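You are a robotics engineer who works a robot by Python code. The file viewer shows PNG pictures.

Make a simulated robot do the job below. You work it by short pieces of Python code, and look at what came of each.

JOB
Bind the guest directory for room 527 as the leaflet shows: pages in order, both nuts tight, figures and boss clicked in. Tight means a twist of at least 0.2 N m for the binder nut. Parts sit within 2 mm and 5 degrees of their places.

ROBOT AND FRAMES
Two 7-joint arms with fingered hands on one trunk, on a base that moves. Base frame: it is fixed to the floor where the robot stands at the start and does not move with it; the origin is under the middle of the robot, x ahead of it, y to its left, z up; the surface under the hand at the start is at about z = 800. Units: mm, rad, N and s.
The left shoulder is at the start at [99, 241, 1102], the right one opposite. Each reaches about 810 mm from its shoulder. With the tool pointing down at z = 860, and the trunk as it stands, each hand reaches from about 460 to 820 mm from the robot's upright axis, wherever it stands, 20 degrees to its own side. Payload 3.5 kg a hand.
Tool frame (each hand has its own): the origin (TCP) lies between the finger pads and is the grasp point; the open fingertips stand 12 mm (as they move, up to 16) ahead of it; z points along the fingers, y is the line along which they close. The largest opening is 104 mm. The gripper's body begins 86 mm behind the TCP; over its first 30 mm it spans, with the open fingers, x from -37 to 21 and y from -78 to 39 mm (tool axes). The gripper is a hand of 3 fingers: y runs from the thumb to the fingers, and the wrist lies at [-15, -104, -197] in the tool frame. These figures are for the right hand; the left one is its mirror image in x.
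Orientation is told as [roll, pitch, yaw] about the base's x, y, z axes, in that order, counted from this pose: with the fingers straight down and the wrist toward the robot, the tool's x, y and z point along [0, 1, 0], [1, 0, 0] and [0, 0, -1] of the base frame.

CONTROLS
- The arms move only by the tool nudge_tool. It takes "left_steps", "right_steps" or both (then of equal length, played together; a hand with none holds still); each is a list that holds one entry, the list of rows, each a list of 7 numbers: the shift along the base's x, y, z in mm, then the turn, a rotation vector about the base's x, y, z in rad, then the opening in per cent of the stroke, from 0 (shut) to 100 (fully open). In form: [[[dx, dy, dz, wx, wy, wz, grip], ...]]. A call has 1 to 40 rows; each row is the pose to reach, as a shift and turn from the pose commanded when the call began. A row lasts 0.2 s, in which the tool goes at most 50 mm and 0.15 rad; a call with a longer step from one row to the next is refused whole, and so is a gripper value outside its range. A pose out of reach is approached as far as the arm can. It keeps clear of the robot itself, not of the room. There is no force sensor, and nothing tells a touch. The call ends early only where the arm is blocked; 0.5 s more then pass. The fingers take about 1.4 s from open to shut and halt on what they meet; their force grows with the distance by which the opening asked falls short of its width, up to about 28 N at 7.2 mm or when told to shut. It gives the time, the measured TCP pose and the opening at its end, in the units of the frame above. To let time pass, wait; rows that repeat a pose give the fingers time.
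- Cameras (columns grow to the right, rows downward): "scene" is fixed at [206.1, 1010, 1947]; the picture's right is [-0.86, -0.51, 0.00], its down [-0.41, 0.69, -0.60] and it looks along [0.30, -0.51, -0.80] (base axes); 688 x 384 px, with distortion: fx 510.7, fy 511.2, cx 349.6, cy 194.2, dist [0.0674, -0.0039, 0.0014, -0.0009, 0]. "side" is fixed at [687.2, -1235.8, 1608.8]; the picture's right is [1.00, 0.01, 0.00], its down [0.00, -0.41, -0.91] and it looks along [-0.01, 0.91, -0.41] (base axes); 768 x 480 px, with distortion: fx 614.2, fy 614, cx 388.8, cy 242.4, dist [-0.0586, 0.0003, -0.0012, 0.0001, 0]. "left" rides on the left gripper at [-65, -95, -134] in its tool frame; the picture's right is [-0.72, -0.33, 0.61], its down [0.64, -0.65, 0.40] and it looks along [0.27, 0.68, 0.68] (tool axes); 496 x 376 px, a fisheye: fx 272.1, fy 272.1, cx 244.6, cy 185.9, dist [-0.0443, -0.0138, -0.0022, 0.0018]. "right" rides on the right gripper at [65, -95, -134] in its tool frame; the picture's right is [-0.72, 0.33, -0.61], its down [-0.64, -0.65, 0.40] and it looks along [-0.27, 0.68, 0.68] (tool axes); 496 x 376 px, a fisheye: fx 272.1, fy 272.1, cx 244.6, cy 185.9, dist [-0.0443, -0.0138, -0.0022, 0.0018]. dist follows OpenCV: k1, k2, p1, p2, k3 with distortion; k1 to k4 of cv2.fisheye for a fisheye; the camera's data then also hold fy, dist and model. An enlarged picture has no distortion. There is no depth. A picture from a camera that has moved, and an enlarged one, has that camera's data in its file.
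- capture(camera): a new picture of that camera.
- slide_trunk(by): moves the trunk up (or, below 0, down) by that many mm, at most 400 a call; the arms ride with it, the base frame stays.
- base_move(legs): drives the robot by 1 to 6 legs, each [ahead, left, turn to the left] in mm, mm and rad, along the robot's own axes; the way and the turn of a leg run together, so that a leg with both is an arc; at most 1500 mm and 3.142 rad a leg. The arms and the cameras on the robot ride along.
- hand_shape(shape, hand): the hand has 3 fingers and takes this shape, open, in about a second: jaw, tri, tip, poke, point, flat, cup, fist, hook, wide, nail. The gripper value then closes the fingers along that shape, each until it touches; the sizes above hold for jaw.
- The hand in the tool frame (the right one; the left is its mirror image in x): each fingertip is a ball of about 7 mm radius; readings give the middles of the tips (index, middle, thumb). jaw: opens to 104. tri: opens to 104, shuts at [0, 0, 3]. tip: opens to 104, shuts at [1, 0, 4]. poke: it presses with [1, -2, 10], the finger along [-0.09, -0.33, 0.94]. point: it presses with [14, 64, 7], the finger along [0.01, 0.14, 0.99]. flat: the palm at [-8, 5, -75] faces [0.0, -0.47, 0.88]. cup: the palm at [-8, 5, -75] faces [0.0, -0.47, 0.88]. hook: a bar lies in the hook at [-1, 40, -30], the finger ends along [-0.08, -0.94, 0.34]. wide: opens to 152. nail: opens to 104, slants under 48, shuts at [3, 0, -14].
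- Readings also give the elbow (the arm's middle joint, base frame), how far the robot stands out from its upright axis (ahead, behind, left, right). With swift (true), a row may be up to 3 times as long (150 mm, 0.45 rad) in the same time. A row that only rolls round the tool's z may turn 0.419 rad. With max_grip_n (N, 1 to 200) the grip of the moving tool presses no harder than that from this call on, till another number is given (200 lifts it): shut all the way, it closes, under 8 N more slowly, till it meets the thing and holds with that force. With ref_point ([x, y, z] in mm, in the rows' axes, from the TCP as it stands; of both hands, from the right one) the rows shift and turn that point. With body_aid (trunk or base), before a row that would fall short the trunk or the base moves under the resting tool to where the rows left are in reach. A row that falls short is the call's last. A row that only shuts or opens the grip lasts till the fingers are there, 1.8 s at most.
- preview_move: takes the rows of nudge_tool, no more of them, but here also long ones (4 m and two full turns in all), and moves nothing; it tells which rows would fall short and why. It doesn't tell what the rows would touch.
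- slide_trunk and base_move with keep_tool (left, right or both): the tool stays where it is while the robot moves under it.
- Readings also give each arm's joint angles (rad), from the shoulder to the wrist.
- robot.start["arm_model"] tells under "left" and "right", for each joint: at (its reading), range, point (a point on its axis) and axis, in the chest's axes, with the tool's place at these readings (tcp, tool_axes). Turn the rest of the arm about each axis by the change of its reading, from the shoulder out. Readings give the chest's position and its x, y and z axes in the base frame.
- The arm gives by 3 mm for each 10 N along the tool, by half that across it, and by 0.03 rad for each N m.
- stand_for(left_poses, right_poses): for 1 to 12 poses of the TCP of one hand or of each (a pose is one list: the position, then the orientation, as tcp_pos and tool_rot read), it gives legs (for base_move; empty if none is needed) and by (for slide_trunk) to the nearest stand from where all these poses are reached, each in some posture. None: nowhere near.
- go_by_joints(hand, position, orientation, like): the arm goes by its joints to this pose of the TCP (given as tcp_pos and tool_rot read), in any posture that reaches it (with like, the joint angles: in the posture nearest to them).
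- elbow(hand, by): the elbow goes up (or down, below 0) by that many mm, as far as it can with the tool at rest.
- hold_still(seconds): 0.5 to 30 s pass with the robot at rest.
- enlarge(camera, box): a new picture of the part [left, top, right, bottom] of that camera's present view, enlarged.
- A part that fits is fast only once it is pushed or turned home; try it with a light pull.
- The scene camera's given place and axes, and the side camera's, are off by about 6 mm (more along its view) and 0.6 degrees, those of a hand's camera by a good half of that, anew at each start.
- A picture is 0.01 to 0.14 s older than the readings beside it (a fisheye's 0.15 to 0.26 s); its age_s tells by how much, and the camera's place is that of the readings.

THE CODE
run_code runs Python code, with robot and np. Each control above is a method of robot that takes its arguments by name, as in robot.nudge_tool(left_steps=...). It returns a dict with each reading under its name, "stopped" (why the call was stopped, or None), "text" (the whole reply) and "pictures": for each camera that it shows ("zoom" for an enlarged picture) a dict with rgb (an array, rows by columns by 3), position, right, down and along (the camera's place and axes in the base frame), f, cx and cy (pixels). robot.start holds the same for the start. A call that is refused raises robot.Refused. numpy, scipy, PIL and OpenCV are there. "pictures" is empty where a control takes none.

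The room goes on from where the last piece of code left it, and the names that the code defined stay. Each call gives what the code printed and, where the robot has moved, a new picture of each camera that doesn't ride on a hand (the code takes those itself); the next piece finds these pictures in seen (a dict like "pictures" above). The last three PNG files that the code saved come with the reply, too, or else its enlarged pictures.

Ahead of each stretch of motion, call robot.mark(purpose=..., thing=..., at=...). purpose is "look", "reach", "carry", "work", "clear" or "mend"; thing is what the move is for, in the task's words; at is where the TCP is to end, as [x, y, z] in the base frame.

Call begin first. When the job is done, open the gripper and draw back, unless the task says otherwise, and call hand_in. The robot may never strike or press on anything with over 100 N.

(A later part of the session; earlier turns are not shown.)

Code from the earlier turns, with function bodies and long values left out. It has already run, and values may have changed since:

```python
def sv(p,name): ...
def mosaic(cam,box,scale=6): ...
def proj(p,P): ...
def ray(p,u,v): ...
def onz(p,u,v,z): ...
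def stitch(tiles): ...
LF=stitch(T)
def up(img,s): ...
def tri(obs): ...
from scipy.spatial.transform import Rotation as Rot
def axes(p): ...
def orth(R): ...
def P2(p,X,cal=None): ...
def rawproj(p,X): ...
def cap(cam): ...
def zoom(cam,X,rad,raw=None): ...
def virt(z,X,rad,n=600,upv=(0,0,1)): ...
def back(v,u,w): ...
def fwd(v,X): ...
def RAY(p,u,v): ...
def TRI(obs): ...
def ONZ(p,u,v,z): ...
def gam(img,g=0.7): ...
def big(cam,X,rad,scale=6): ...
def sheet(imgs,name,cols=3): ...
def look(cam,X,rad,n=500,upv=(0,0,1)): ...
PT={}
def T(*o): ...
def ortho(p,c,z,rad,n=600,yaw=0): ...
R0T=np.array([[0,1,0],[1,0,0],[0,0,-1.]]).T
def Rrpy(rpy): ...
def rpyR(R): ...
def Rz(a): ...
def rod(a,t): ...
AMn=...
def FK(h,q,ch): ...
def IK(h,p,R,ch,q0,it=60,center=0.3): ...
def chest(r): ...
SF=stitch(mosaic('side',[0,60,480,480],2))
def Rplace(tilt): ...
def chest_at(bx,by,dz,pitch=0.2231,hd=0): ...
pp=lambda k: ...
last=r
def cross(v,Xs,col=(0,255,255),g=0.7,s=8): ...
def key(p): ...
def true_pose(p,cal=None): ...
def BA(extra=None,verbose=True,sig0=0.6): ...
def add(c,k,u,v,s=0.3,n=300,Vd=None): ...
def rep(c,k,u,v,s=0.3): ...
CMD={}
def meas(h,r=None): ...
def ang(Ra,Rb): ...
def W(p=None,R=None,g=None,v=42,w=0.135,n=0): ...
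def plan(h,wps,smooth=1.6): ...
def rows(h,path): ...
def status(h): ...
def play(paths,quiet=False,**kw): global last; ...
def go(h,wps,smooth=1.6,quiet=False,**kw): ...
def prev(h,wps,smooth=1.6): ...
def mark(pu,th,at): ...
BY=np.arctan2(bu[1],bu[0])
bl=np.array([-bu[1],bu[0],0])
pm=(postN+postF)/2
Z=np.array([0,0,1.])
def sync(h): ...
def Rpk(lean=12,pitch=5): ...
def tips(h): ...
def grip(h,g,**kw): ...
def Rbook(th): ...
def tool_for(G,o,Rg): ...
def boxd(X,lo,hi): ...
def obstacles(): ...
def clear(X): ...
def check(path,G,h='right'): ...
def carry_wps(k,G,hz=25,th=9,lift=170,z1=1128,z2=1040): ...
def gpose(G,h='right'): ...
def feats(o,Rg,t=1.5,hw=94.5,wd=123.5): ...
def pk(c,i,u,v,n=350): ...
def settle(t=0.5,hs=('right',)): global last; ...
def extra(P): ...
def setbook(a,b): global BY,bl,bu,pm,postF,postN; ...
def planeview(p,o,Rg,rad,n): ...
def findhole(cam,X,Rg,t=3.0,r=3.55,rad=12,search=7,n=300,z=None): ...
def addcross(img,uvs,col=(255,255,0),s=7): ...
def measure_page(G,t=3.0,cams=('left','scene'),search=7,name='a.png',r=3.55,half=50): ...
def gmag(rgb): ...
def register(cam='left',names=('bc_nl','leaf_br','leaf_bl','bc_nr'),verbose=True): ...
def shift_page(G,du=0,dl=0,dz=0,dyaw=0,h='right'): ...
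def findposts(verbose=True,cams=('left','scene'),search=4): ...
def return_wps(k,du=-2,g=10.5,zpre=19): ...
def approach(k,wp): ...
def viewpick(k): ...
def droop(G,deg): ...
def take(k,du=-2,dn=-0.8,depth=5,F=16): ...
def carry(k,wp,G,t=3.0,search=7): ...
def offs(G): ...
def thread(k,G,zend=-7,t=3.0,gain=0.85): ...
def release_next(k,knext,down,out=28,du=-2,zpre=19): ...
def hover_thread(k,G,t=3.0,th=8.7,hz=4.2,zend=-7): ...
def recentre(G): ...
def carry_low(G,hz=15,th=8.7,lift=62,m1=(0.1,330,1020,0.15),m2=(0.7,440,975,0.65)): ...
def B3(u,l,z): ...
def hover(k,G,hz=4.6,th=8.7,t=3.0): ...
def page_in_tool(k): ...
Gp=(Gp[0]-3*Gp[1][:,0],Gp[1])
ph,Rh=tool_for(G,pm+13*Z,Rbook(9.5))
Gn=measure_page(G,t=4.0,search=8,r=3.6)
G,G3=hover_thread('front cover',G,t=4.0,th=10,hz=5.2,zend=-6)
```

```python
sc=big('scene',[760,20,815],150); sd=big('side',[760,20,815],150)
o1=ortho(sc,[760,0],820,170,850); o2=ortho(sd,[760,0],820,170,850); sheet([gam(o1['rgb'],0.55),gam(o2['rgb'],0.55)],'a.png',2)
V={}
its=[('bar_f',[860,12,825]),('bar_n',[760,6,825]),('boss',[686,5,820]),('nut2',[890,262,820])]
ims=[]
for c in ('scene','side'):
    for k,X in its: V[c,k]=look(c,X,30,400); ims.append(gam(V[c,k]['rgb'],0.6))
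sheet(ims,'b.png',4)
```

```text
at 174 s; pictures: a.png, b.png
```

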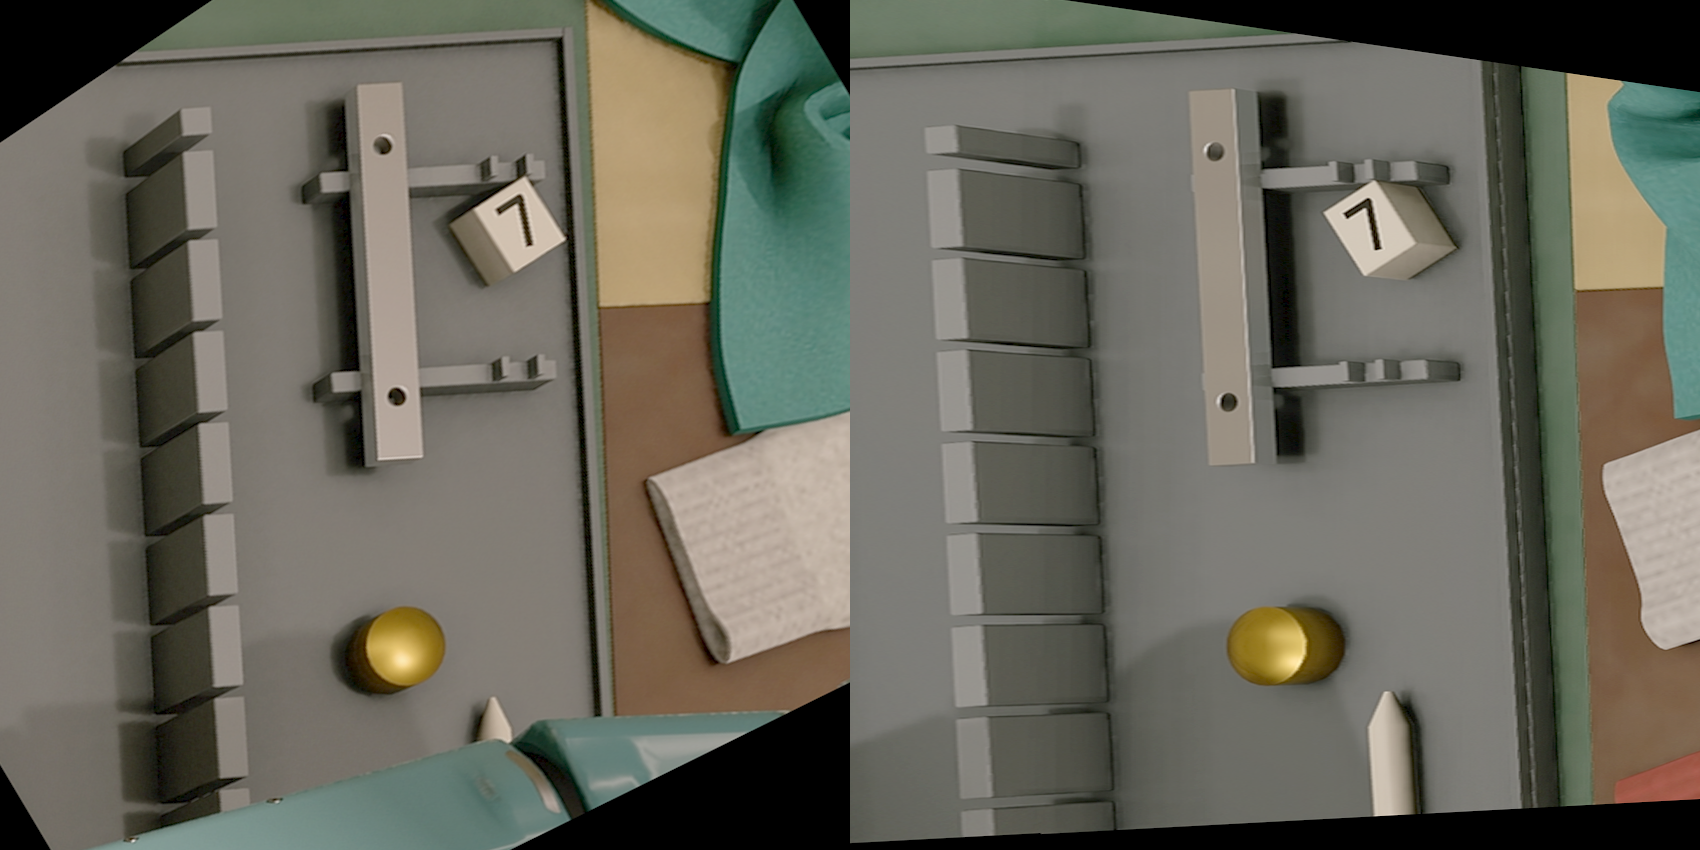

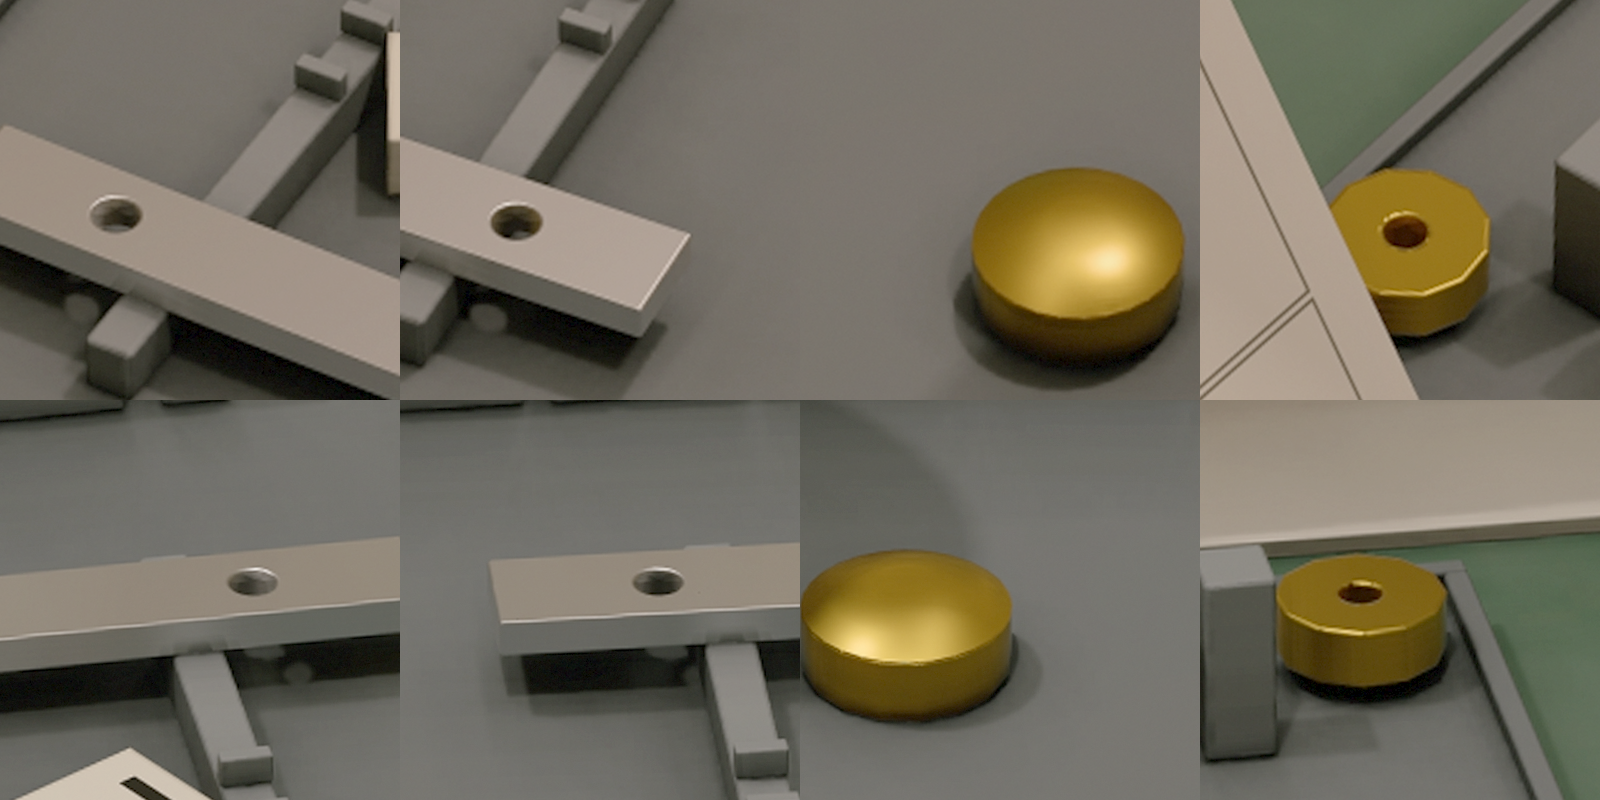

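```python
def pk2(c,k,u,v,n=400): return back(V[c,k],u%n,v%n)
barF,e=TRI([pk2('scene','bar_f',116,213),pk2('side','bar_f',253,581)]); print(barF,e)
barN,e=TRI([pk2('scene','bar_n',516,220),pk2('side','bar_n',658,581)]); print(barN,e,np.linalg.norm(barF-barN),np.degrees(np.arctan2(*(barF-barN)[[1,0]])))
print('bar corner top',*TRI([pk2('scene','bar_n',639,308),pk2('side','bar_n',488,561)]),*TRI([pk2('scene','bar_n',691,235),pk2('side','bar_n',500,621)]))
nut2,e=TRI([pk2('scene','nut2',1406,229),pk2('side','nut2',1361,591)]); print('nut2',nut2,e)
boss,e=TRI([pk2('scene','boss',1078,243),pk2('side','boss',906,610)]); print('boss rim centre',boss,e)
print('7 corners',[TRI([back(o1,*a),back(o2,b[0]-850,b[1])]) for a,b in (((527,177),(1376,180)),((566,238),(1414,243)),((513,272),(1362,276)),((475,208),(1323,212)))])
print('comb top',TRI([back(o1,182,108),back(o2,926-850,127)]),TRI([back(o1,210,107),back(o2,955-850,126)]))
print('tray corner',TRI([back(o1,569,31),pk2('side','nut2',1462,565)]))
vv=[look(c,PT['nut1']-5*Z,20,500) for c in ('side','scene')]; sheet([gam(v['rgb'],0.5) for v in vv],'a.png',2)
for dz in (0,):
    print(robot.stand_for(right_poses=[[822,15,820,0,0,1.63],[632,598,840,0,0,1.29]])['text'])
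    print(robot.stand_for(right_poses=[[822,15,820,0,0,1.63]])['text'])
    print(robot.stand_for(right_poses=[[893,262,815,0,0,0.3]])['text'])
```

```text
[869.53  19.71 823.11] [0.49 0.49]
[769.53  14.16 823.09] [0.35 0.35] 100.15484020508556 3.1764552907288572
bar corner top [744.33  21.56 822.96] [0.49 0.49] [745.14   4.25 823.01] [0.27 0.27]
nut2 [884.92 265.83 820.1 ] [0.37 0.37]
boss rim centre [672.21   6.07 817.63] [0.35 0.35]
7 corners [(array([858.46, -40.43, 820.27]), array([0.52, 0.52])), (array([833.56, -55.74, 820.5 ]), array([0.86, 0.86])), (array([820.24, -34.77, 820.31]), array([0.71, 0.71])), (array([845.77, -19.42, 820.47]), array([0.67, 0.67]))]
comb top (array([875.91, 110.93, 836.77]), array([0.69, 0.69])) (array([876.35,  99.81, 836.65]), array([0.71, 0.71]))
tray corner (array([859.75,  45.65, 932.65]), array([11.2, 11.2]))
legs: [[75.0, -75.0, 0.0], [0.0, 0.0, 0.524]]
by: -100.0
legs: [[75.0, -75.0, 0.0], [0.0, 0.0, 0.262]]
by: -100.0
legs: [[0.0, 0.0, 0.524]]
by: -100.0
at 174 s; pictures: scene, side, a.png
```

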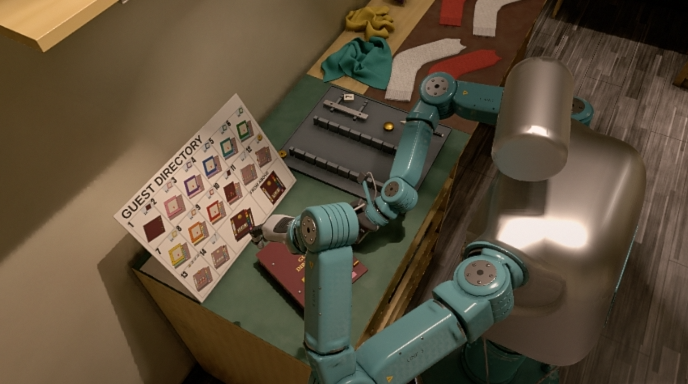

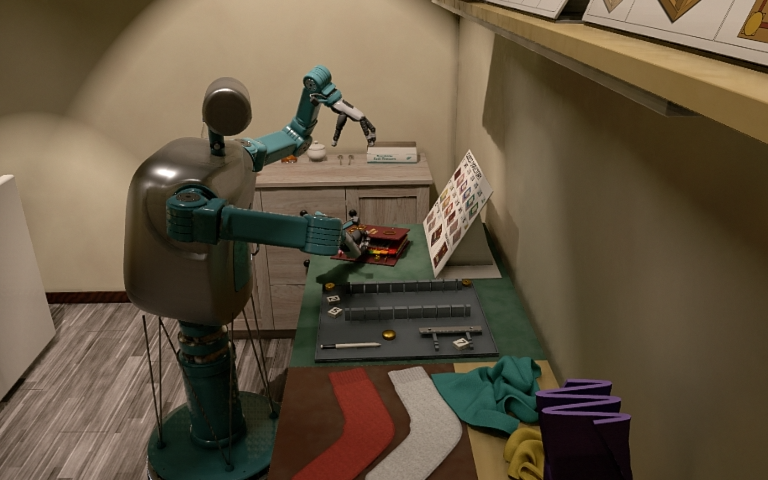

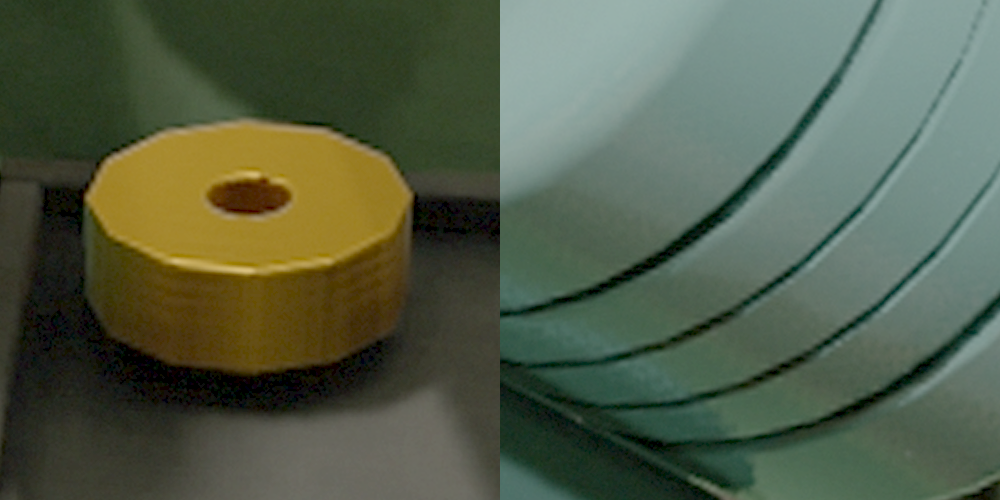

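```python
p,R=CMD['right']; l=Rbook(9)[:,1]
wps=[W(p+2.0*Z,g=10,n=1.5),W(n=0.6),W(p+2.0*Z-26*l,v=12),W(p+45*Z-36*l,v=28)]
mark('clear','front cover',wps[-1]['p']); go('right',wps,1.0,quiet=True); settle(); left_in=set()
register(); o_,ims=findposts()
sheet([gam(look('left',pm-70*bl-20*Z,130,800)['rgb']),gam(look('scene',pm-20*Z,110,800)['rgb'])],'b.png',2)
```

```text
right t=176.3 tcp [586.7 452.5 915.1] err [-3.17 -0.35  1.12] rot err mrad [-1.98  0.07 -1.55] w 9.6 
   q [ 1.73  0.18 -1.82  2.   -2.66  0.87  1.1 ] elbow [517.6, 17.9, 1073.7] tips [[5.9, 12.1, 3.1], [-10.7, 11.7, 2.6], [0.2, -13.9, 3.6]] stopped None
reg [-0.52 -0.14  0.22] [-0.02  0.05 -0.01] [('leaf_br', 0.97, 0.01), ('leaf_bl', 0.98, 0.02), ('bc_nr', 0.99, 0.01)]
post moved u 0.02 l -0.07 z -0.16 [0.05 0.05] [0.83, 0.85]
post moved u 0.14 l -0.03 z 0.05 [0.07 0.07] [0.67, 0.77]
at 176 s; pictures: scene, side, b.png
```

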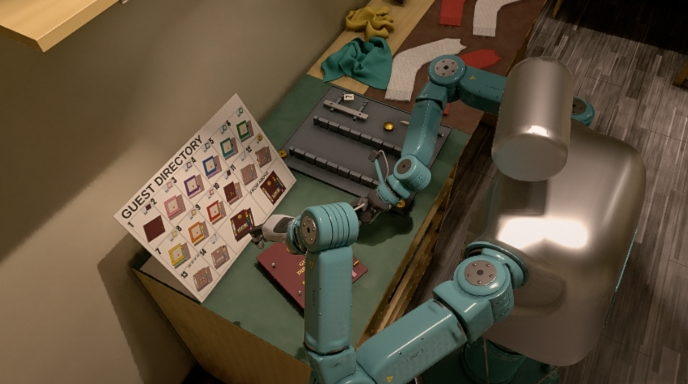

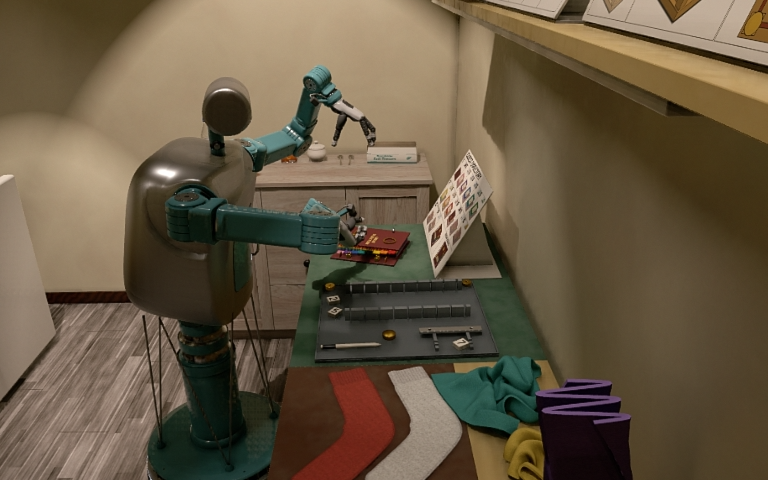

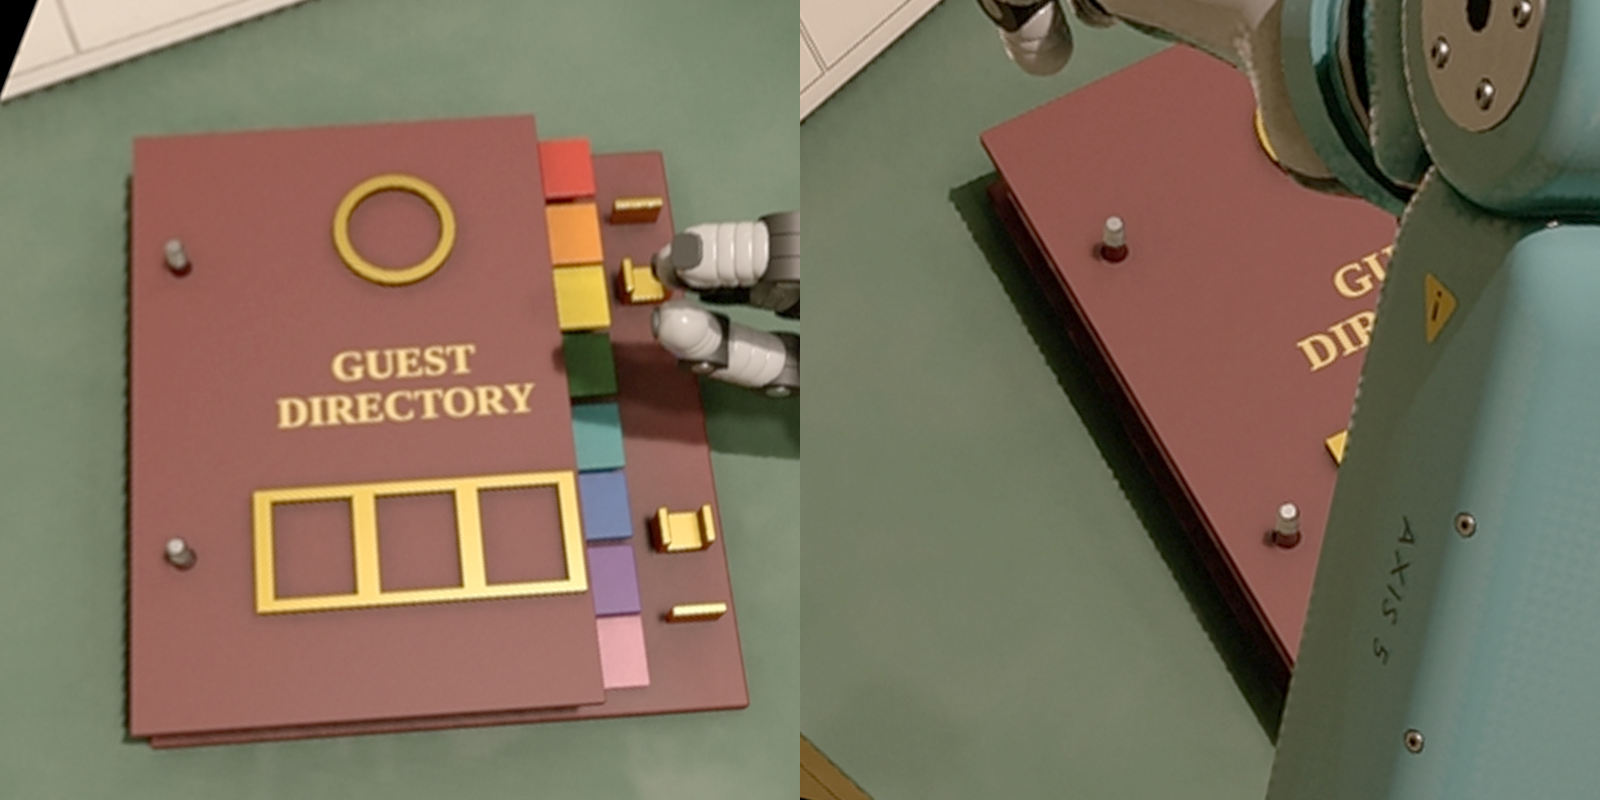

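```python
LB=big('left',pm-80*bl-20*Z,135,4); SB=big('side',pm-80*bl-20*Z,135); RB=big('right',pm-90*bl-20*Z,135,3)
oL=ortho(LB,B3(0,-80,0),837,115,920,BY); oS=ortho(SB,B3(0,-80,0),837,115,920,BY); oR=ortho(RB,B3(0,-80,0),837,115,920,BY)
sheet([gam(oL['rgb']),gam(oR['rgb'])],'a.png',2); sheet([gam(oS['rgb'])],'b.png',1)
cs=[B3(102,16,832),B3(102,-124,832),B3(-102,16,832)]
PV={}; ims=[]
for cam,i in (('scene',0),('left',0),('side',0),('left',1),('side',1),('right',1)):
    PV[cam,i]=look(cam,cs[i],12,350); ims.append(cross(PV[cam,i],cs[i],g=0.6))
sheet(ims,'c.png',3)
```

```text
at 176 s; pictures: a.png, b.png, c.png
```

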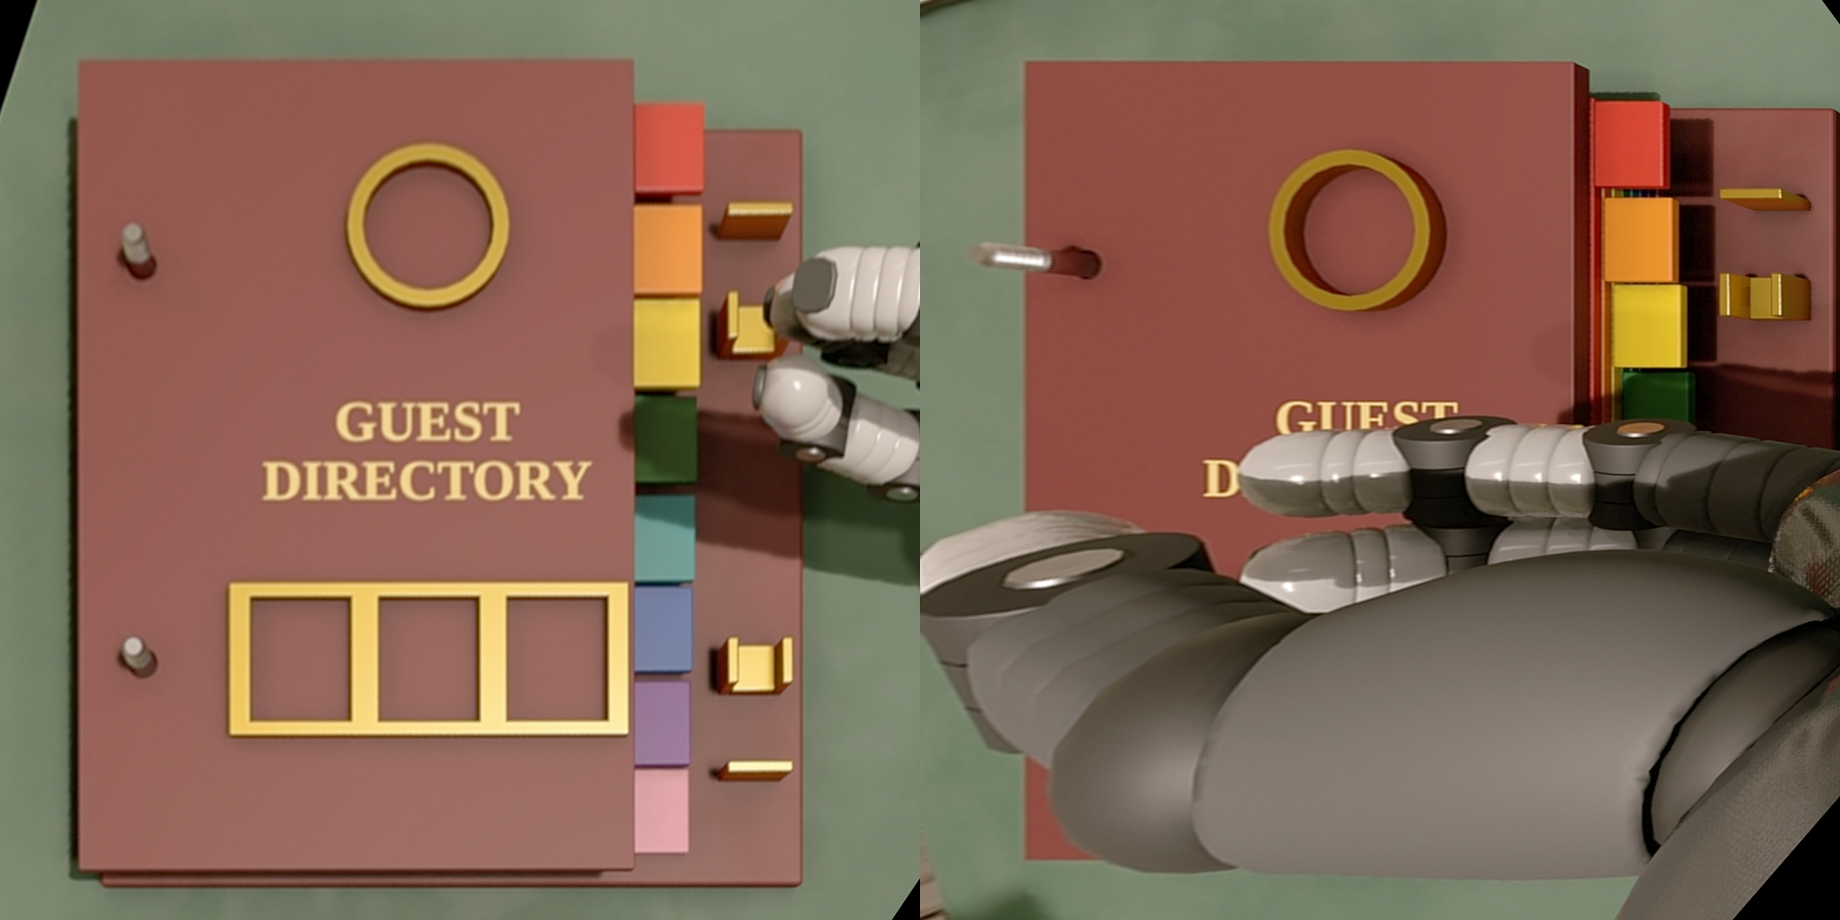

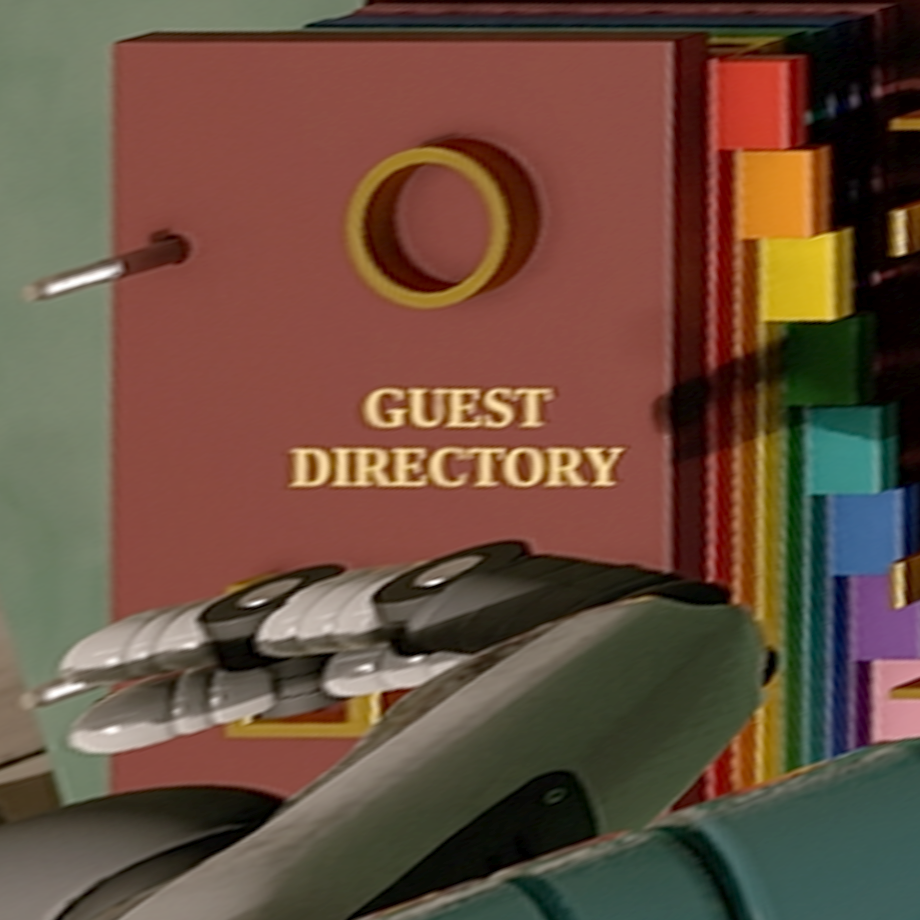

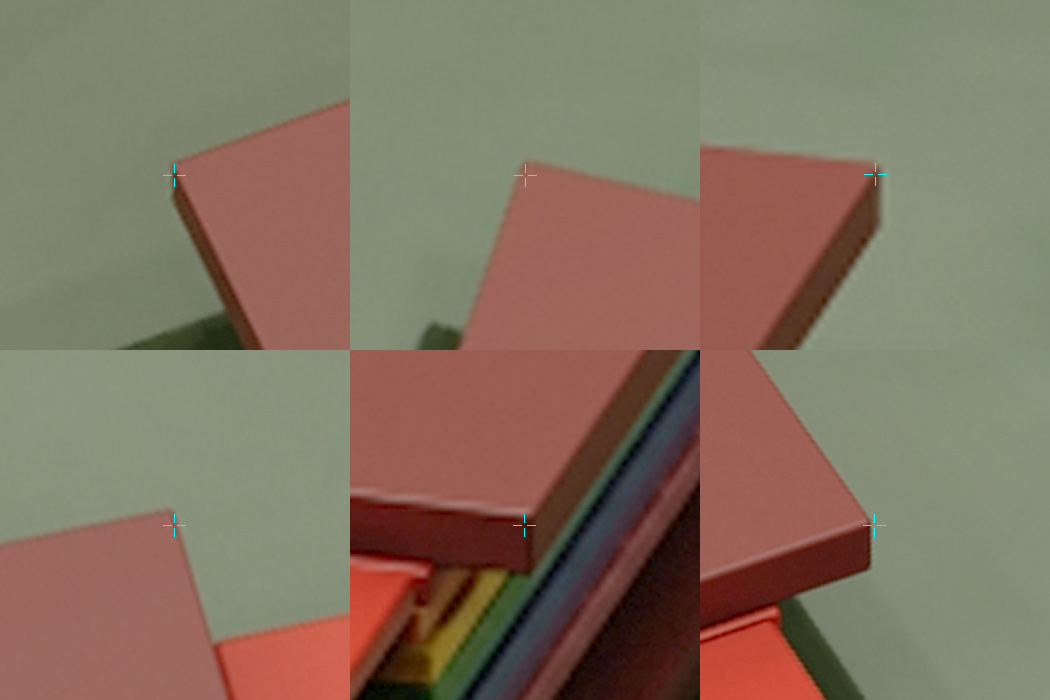

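```python
def feas(h,p,R,ch,seeds,marg=0.08):
    best=None
    for q0 in seeds:
        q,e,m,ps=IK(h,p,R,ch,q0,it=30,center=0.04)
        if e<1.0 and (best is None or m>best[1]): best=(q,m,ps)
        if best is not None and best[1]>0.25: break
    return best if best is not None and best[1]>marg else None
SEED={'right':np.array([2.0,0.5,-1.9,1.5,-1.9,0.9,-1.8]),'left':np.array([2.0,0.5,-1.9,1.5,1.9,-0.9,1.8])}
print(AMn['left']['ax'],AMn['right']['ax'])
for h in ('left','right'):
    sg=1 if h=='left' else -1
    q,e,m,ps=IK(h,np.array([650,285+sg*200,850.]),Rrpy([0,0,0]),chest(last),robot.start[h+'_joint angles'],it=100,center=0.1); print(h,q,e,m,ps[3]); SEED[h]=q
def yawrange(h,p,ch,step=15,marg=0.1):
    """contiguous run of reachable yaws around the best seed yaw"""
    res={}
    for y0 in ((0,45,-45,90) if h=='right' else (0,-45,45,-90)):
        b=feas(h,p,Rrpy([0,0,np.radians(y0)]),ch,[SEED[h]],marg)
        if b: break
    else: return None
    out=[y0,y0]
    for s,i in ((-step,0),(step,1)):
        q=b[0]; y=y0
        while abs(y+s)<=270:
            c=feas(h,p,Rrpy([0,0,np.radians(y+s)]),ch,[q],marg)
            if not c: break
            q=c[0]; y+=s
        out[i]=y
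    return tuple(out)
LOC={'bar':[819.5,17,821],'barP':[632.6,597.8,845],'nut1':[507,248,816],'nut2':[885,266,816],'pN':[584.5,611.6,850],'pF':[680.6,584,850],'t5':[533,109,816],'t2':[523,173,816],'t7':[839,-37,816],'tP':B3(-50,-72,842),'boss':[672,6,815],'bossP':B3(58,-72,842),'pen':[588,-37,813],'penP':B3(0,-161,815)}
import time; t0=time.time()
for st in [(125,285,0.5),(125,350,0.5),(125,420,0.5),(125,285,0.62),(125,350,0.62)]:
    ch=chest_at(st[0],st[1],0,st[2]); print(st,ch[0].round())
    print('  R',{k:yawrange('right',np.array(v,float),ch) for k,v in LOC.items()})
    print('  L',{k:yawrange('left',np.array(LOC[k],float),ch) for k in ('nut1','nut2','pN','pF','tP')})
print(time.time()-t0)
```

```text
[[ 0.   -1.    0.  ]
 [ 0.11  0.    0.99]
 [-0.38 -0.92  0.04]
 [ 0.84 -0.37 -0.39]
 [-0.13  0.56 -0.82]
 [-0.4  -0.78 -0.47]
 [-0.76 -0.    0.65]] [[ 0.   -1.    0.  ]
 [ 0.29  0.   -0.96]
 [ 0.93 -0.23  0.29]
 [-0.35 -0.35  0.87]
 [-0.27  0.92  0.27]
 [-0.65  0.03 -0.76]
 [ 0.76 -0.   -0.65]]
left [ 1.43  0.91 -1.34  2.13  0.75 -1.4   1.22] 8.730022948150002e-14 0.3878849938778064 [ 415.64  747.72 1034.86]
right [ 1.7   0.93 -1.66  2.12 -2.33  1.26 -1.81] 1.48705767232774e-13 0.39301698232242055 [ 419.2  -177.56 1081.13]
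(125, 285, 0.5) [ 305.  285. 1069.]
  R {'bar': (-120, 15), 'barP': None, 'nut1': (-240, -30), 'nut2': (-45, 30), 'pN': None, 'pF': None, 't5': None, 't2': None, 't7': (-120, 15), 'tP': None, 'boss': (-270, -45), 'bossP': (45, 75), 'pen': None, 'penP': (15, 90)}
  L {'nut1': (-240, -90), 'nut2': (-75, 30), 'pN': (-150, -45), 'pF': (-150, 0), 'tP': (-210, -90)}
(125, 350, 0.5) [ 305.  350. 1069.]
  R {'bar': (-120, 15), 'barP': None, 'nut1': None, 'nut2': (-75, 30), 'pN': None, 'pF': (45, 60), 't5': None, 't2': None, 't7': (-120, 0), 'tP': (45, 90), 'boss': (-60, 15), 'bossP': (0, 75), 'pen': None, 'penP': (-15, 90)}
  L {'nut1': (-195, -15), 'nut2': (-60, 0), 'pN': (-195, -75), 'pF': (-165, -15), 'tP': (-270, -90)}
(125, 420, 0.5) [ 305.  420. 1069.]
  R {'bar': (-120, 0), 'barP': (15, 75), 'nut1': None, 'nut2': (-90, 30), 'pN': (30, 90), 'pF': (0, 75), 't5': None, 't2': None, 't7': (-120, 0), 'tP': (0, 90), 'boss': (-75, 15), 'bossP': (-30, 75), 'pen': (-15, 0), 'penP': (-255, 75)}
  L {'nut1': (-150, -45), 'nut2': None, 'pN': (-255, -90), 'pF': (-180, 75), 'tP': None}
(125, 285, 0.62) [ 343.  285. 1045.]
  R {'bar': (-105, 30), 'barP': None, 'nut1': (-225, -45), 'nut2': (-60, 45), 'pN': None, 'pF': None, 't5': None, 't2': None, 't7': (-120, 15), 'tP': None, 'boss': None, 'bossP': (45, 75), 'pen': None, 'penP': (30, 90)}
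  L {'nut1': None, 'nut2': (-90, 45), 'pN': (-150, -60), 'pF': (-150, -30), 'tP': None}
(125, 350, 0.62) [ 343.  350. 1045.]
  R {'bar': (-105, 15), 'barP': None, 'nut1': None, 'nut2': (-90, 30), 'pN': None, 'pF': (45, 75), 't5': None, 't2': None, 't7': (-120, 0), 'tP': (45, 90), 'boss': None, 'bossP': (15, 75), 'pen': None, 'penP': (0, 90)}
  L {'nut1': (-195, -30), 'nut2': (-75, 15), 'pN': (-180, -90), 'pF': (-165, -45), 'tP': None}
23.269529581069946
at 176 s; pictures: none, as the robot has not moved
```

```python
def sub1(a,u,v):
    u=u-np.outer(u@a,a); v=v-np.outer(v@a,a); return np.arctan2(np.cross(u,v)@a,(u*v).sum(1))
def euler3(Rs,a1,a2,a3):
    d=(Rs@a3)@a1; C=(a1@a2)*(a2@a3); A=a1@a3-C; B=a1@np.cross(a2,a3); ph=np.arctan2(B,A); ac=np.arccos(np.clip((d-C)/np.hypot(A,B),-1,1)); out=[]
    for s in (1,-1):
        q2=ph+s*ac; R2=Rot.from_rotvec(q2[:,None]*a2)
        q1=sub1(a1,R2.apply(a3),Rs@a3); q3=sub1(a3,np.transpose(Rs,(0,2,1))@a1,R2.inv().apply(a1)); out.append(np.stack([q1,q2,q3],1))
    return out
def isect(ps,axs):
    A=sum(np.eye(3)-np.outer(a,a) for a in axs); return np.linalg.solve(A,sum((np.eye(3)-np.outer(a,a))@p for a,p in zip(axs,ps)))
for h,m in AMn.items():
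    m['S']=isect(m['pt'][:3],m['ax'][:3]); m['W']=isect(m['pt'][4:],m['ax'][4:]); m['Wt']=m['R'].T@(m['W']-m['tcp'])
    m['q4']=np.linspace(0.3,m['rng'][3,1],200); m['W4']=m['pt'][3]+Rot.from_rotvec((m['q4']-m['at'][3])[:,None]*m['ax'][3]).apply(m['W']-m['pt'][3]); m['D4']=np.linalg.norm(m['W4']-m['S'],axis=1); print(h,m['Wt'],m['D4'][[0,-1]],m['D4'].max())
PSI=np.radians(np.arange(-180,180,6))
def allik(h,p,R,ch):
    m=AMn[h]; pc=ch[1].T@(p-ch[0]); Rc=ch[1].T@R; Wc=pc+Rc@m['Wt']; d=Wc-m['S']; D=np.linalg.norm(d)
    if D>m['D4'][0] or D<m['D4'][-1]: return None
    q4=np.interp(-D,-m['D4'],m['q4']); R4=rod(m['ax'][3],q4-m['at'][3]); w0=m['pt'][3]+R4@(m['W']-m['pt'][3])-m['S']; w0/=np.linalg.norm(w0); d=d/D
    e0=m['pt'][3]-m['S']; e=e0-w0*(e0@w0); e/=np.linalg.norm(e); upc=ch[1].T@Z; o=np.cross(d,upc)*(1 if h=='right' else -1); o/=np.linalg.norm(o)
    Rb=np.stack([d,o,np.cross(d,o)],1)@np.stack([w0,e,np.cross(w0,e)],1).T
    Rs=Rot.from_rotvec(PSI[:,None]*d*(-1 if h=='right' else 1)).as_matrix()@Rb
    Rw=np.transpose(Rs@R4,(0,2,1))@(Rc@m['R'].T); lo,hi=m['rng'].T; mid=(lo+hi)/2; out=[]
    for a in euler3(Rs,*m['ax'][:3]):
        for b in euler3(Rw,*m['ax'][4:]):
            q=np.c_[a,np.full(len(a),q4-m['at'][3]),b]+m['at']; q=(q-mid+np.pi)%(2*np.pi)-np.pi+mid; out.append(q)
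    q=np.concatenate(out); mg=np.minimum(q-lo,hi-q).min(1); el=np.tile(ch[0]+(m['S']+Rs@e0)@ch[1].T,(4,1)); ps=np.tile(np.degrees(PSI),4)
    return q,mg,el,ps
def best(h,p,R,ch,br=None,zmin=930):
    r=allik(h,np.array(p,float),R,ch)
    if r is None: return None
    q,mg,el,ps=r; ok=(el[:,2]>zmin)&(np.abs(ps)<85)&(q[:,2]<0.5)
    if br: ok&=np.sign(q[:,5])==br
    if not ok.any(): return None
    i=np.argmax(np.where(ok,mg,-9)); return (q[i],mg[i],el[i],ps[i]) if mg[i]>0 else None
b=best('right',*meas('right'),chest(last)); print(b,FK('right',b[0],chest(last))[0],meas('right')[0])
YW=np.arange(-180,181,15)
def ymap(h,p,ch):
    s=[]
    for br in (1,-1):
        s.append(''.join('.' if (b:=best(h,p,Rrpy([0,0,np.radians(y)]),ch,br)) is None else str(min(9,int(b[1]*10))) for y in YW))
    return s
def showmap(st,R=LOC.keys(),L=('nut1','nut2','pN','pF')):
    ch=chest_at(st[0],st[1],0,st[2],*(st[3:])); print(st,ch[0].round(),'\n           -180  -90   0     90    180')
    for k in R: print('  R %-6s'%k,*ymap('right',LOC[k],ch))
    for k in L: print('  L %-6s'%k,*ymap('left',LOC[k],ch))
for st in [(125,285,0.2231),(125,420,0.2231),(125,350,0.45),(125,450,0.45)]: showmap(st)
```

```text
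left [  15.07 -104.46 -197.17] [582.14 234.88] 582.140150340873
right [ -15.1  -104.45 -197.27] [582.12 234.87] 582.1246299485744
(array([ 1.39,  0.21, -1.51,  2.  ,  0.5 , -1.04, -2.43]), np.float64(0.511164285774814), array([493.81,  10.79, 985.08]), np.float64(-18.0)) [586.84 452.51 915.07] [586.7 452.5 915.1]
(125, 285, 0.2231) [ 208.  285. 1105.] 
           -180  -90   0     90    180
  R bar    .......5666772365........ .......5668999985........
  R barP   ......................... .........................
  R nut1   5443322223321001121456765 5443321..1221001123456765
  R nut2   ......................... .........................
  R pN     ......................... .........................
  R pF     ......................... .........................
  R t5     44333333210...00123556654 443321..110...00123556654
  R t2     5544333332100.00113456665 5544310001100.00123456665
  R t7     .......467774143......... .......467899973.........
  R tP     ...............0000...... ...............0000......
  R boss   2222233345444522598754322 10.0123345444567887654321
  R bossP  ..............0000....... ..............0000.......
  R pen    3333223322112234578765433 321..02322112234578765433
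  R penP   ...........01233422321... ...........01233444321...
  L nut1   3456642332223221110011233 34567543322232210.0011233
  L nut2   ......................... .........................
  L pN     2334567654321111232222222 23345676543211112320..122
  L pF     1123467863155455433222211 1123457897655455433210001
(125, 420, 0.2231) [ 208.  420. 1105.] 
           -180  -90   0     90    180
  R bar    .......67776236.......... .......67899996..........
  R barP   ............01233121..... ............01233321.....
  R nut1   5443333210......012345655 5443320.00......012345655
  R nut2   ..........35502.......... ..........35652..........
  R pN     ............012231221.... ............012233321....
  R pF     ............0123122...... ............0123322......
  R t5     3332222100..0012345665543 33210.0100..0012345665543
  R t2     4433332100....01234566554 443210.000....01234566554
  R t7     ........57732............ ........57886............
  R tP     ..........01234454344320. ..........01234455554320.
  R boss   112233445555524798642...1 .01233445666678987542....
  R bossP  .........012345523442.... .........012345555542....
  R pen    2222223443344468986543222 0001223443344578865543210
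  R penP   2110001122345444523676532 21100.0122345444567776532
  L nut1   ..12321333210............ ..12334433210............
  L nut2   ......................... .........................
  L pN     3456775412110112333333333 3455675432110112310.01333
  L pF     1235678621554554433222111 1234578976554554433110011
(125, 350, 0.45) [ 288.  350. 1077.] 
           -180  -90   0     90    180
  R bar    ...1233456666325875...... ...1233456778899875......
  R barP   ..............001100..... ..............001110.....
  R nut1   4444432210.........012334 444443221..........012334
  R nut2   ........2456773255....... ........2456778775.......
  R pN     ...............000.0..... ...............00000.....
  R pF     ..............011010..... ..............011110.....
  R t5     4332210..........01223344 4332210..........01223344
  R t2     33332210..........0122333 33332210..........0122333
  R t7     ....23445667413773....... ....23445689999973.......
  R tP     .............0122312210.. .............0122333210..
  R boss   2222222222112225677654322 210.012222112235677654322
  R bossP  ...........01233412321... ...........01233443321...
  R pen    22222210....0123456765432 221..010....0123456544432
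  R penP   210......0012344442455432 210......0012344445655432
  L nut1   23444232222100........012 23445432222100........012
  L nut2   .........1221............ .........2221............
  L pN     3445543210.......01233233 3445543210.......0.012233
  L pF     3345676530211112333322223 33456765432111123210.0123
(125, 450, 0.45) [ 288.  450. 1077.] 
           -180  -90   0     90    180
  R bar    ....3345666732487........ ....3345678999987........
  R barP   ...........012344324321.. ...........012344444321..
  R nut1   3322110............012233 3322110............012233
  R nut2   .......45677750375....... .......45678999985.......
  R pN     ............012334233210. ............012334443210.
  R pF     ..........012334413431... ..........012334554431...
  R t5     332210.........0123444443 33221..........0123444443
  R t2     332210...........01223333 332210...........01223333
  R t7     .....44577751374......... .....44578999984.........
  R tP     210......0012333342355432 210......0012333344655432
  R boss   1221223433334367976432221 0.01223433334567865432220
  R bossP  10.....011234555614654321 10.....011234555677654321
  R pen    4334432211123456887654444 1001232211123456765444311
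  R penP   5432222222322111121467765 5432210001322111123467655
  L nut1   ..012022110.............. ..012222110..............
  L nut2   ......................... .........................
  L pN     455543210......0123343444 455543210......0000123444
  L pF     3456776303211234433333233 3445676543211234321001233
at 176 s; pictures: none, as the robot has not moved
```

```python
print('leaflet top right',*TRI([(LF,778,51),(SF,0,0)][:1]+[back(look('left',[950,325,1060],60,400),200,200)]) if False else '')
v=look('side',[950,330,1050],90,500); v2=look('scene',[950,330,1050],90,500); sheet([gam(v['rgb']),gam(v2['rgb'])],'a.png',2); VL=(v,v2)
def showL(st,L=LOC.keys()):
    ch=chest_at(st[0],st[1],0,st[2],*(st[3:])); print(st,ch[0].round(),'\n           -180  -90   0     90    180')
    for k in L: print('  L %-6s'%k,*ymap('left',LOC[k],ch))
    for nm,P in (('hold',B3(0,-105,838)),('holdN',B3(-80,-105,838))):
        o=[]
        for yw in (60,90,110):
            for tl in (30,50,70):
                R=Rz(np.radians(yw))@Rot.from_rotvec([0,-np.radians(tl),0]).as_matrix()@R0T; b=best('right',P,R,ch); o.append('%d/%d:%s'%(yw,tl,'-' if b is None else '%.2f'%b[1]))
        print('  R',nm,*o)
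for st in [(130,80,0.45),(130,130,0.5),(130,200,0.55),(130,260,0.5)]: showL(st)
```

```text
leaflet top right
(130, 80, 0.45) [ 293.   80. 1077.] 
           -180  -90   0     90    180
  L bar    ......3423543310......... ......3555543310.........
  L barP   2223345788753433334443332 0012333567765433334432110
  L nut1   322110...........00122333 322110...........00122333
  L nut2   .......66305776654....... .......69999986654.......
  L pN     3333455777643322223444433 0023334567654322223432110
  L pF     1111235678752544455332211 0001134568876544455332110
  L t5     66543210....0012222233456 66543210....000..12233456
  L t2     5433210........0123445555 5433210.........013445555
  L t7     .......1223210........... .......1333210...........
  L tP     444456776532100.001233334 234445566532100.001210002
  L boss   023456316555422100......0 023456676555422100......0
  L bossP  1123345787533222333221111 1122345677543222333221001
  L pen    123454154432110........01 123455554432110........01
  L penP   234566543210.....01222222 234456543210.....01..0222
  R hold 60/30:- 60/50:- 60/70:- 90/30:- 90/50:- 90/70:- 110/30:- 110/50:- 110/70:-
  R holdN 60/30:- 60/50:- 60/70:- 90/30:- 90/50:- 90/70:- 110/30:- 110/50:- 110/70:-
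(130, 130, 0.5) [ 310.  130. 1069.] 
           -180  -90   0     90    180
  L bar    ......23143321........... ......23443321...........
  L barP   3334456776533211123433333 1233335666543211123321001
  L nut1   32210...........011233333 32210...........011233333
  L nut2   ......585137776543....... ......589999876543.......
  L pN     3334556775431100001233333 1233345675432100001221001
  L pF     1223446787534322334322221 0122235677654322334321000
  L t5     555432100.001111001112345 555432100.00110..01112345
  L t2     5443210.......02222234455 5443210.........022234455
  L t7     ........1110............. ........1110.............
  L tP     444566543210.......023334 344455543210.......00.123
  L boss   .01344325443210.......... .01344555443210..........
  L bossP  1223456764321111121211111 122345676432111112120.011
  L pen    .012321432210............ .012334432210............
  L penP   3344543210........0122323 3344543210..........12323
  R hold 60/30:- 60/50:0.01 60/70:- 90/30:0.01 90/50:0.10 90/70:- 110/30:- 110/50:- 110/70:-
  R holdN 60/30:- 60/50:- 60/70:- 90/30:- 90/50:0.02 90/70:- 110/30:- 110/50:- 110/70:-
(130, 200, 0.55) [ 326.  200. 1059.] 
           -180  -90   0     90    180
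  L bar    .......10210............. .......12210.............
  L barP   3344566543210...001222233 2343456543210...00110.012
  L nut1   43210.........01122234444 43210..........0122234444
  L nut2   ......673057765431....... ......678888765431.......
  L pN     344456544210......0123333 344445544210......010.013
  L pF     1223457764321111121211111 1223445764321111121210011
  L t5     23454122112100.......0012 23454322112100.......0012
  L t2     45542100...01100000112334 45542100...0110.000112334
  L t7     ......................... .........................
  L tP     4444433210..........01234 4444433210..........01234
  L boss   ...0121232110............ ...0123332110............
  L bossP  2334566532100..0012222222 2334566532100..00110.0122
  L pen    ...0111110............... ...0111110...............
  L penP   44443210..........0123334 44443210..........0123334
  R hold 60/30:0.16 60/50:0.20 60/70:0.11 90/30:0.27 90/50:0.34 90/70:0.26 110/30:0.19 110/50:0.25 110/70:0.15
  R holdN 60/30:- 60/50:0.01 60/70:- 90/30:0.16 90/50:0.23 90/70:0.15 110/30:0.13 110/50:0.21 110/70:0.12
(130, 260, 0.5) [ 310.  260. 1069.] 
           -180  -90   0     90    180
  L bar    ......................... .........................
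  L barP   223446543210....012211122 223446543210....0110.0122
  L nut1   5543210.....0110001122345 5543210.....01..001122345
  L nut2   .......530565432......... .......566665432.........
  L pN     33455543210.......0112223 33444543210.......0..1223
  L pF     2234567653111001232222222 22345576532110012321..122
  L t5     012332443210............0 012334443210............0
  L t2     23454222112200.......0112 23455322112200.......0112
  L t7     ......................... .........................
  L tP     334433210..........012333 334433210..........012333
  L boss   ......0000............... ......0100...............
  L bossP  3345665431100001132222233 3345665432100001120001233
  L pen    ......................... .........................
  L penP   55543210........012334445 55543210..........1234445
  R hold 60/30:0.37 60/50:0.41 60/70:0.31 90/30:0.47 90/50:0.54 90/70:0.45 110/30:0.39 110/50:0.44 110/70:0.34
  R holdN 60/30:0.20 60/50:0.21 60/70:0.11 90/30:0.37 90/50:0.44 90/70:0.35 110/30:0.34 110/50:0.42 110/70:0.32
at 176 s; pictures: a.png
```

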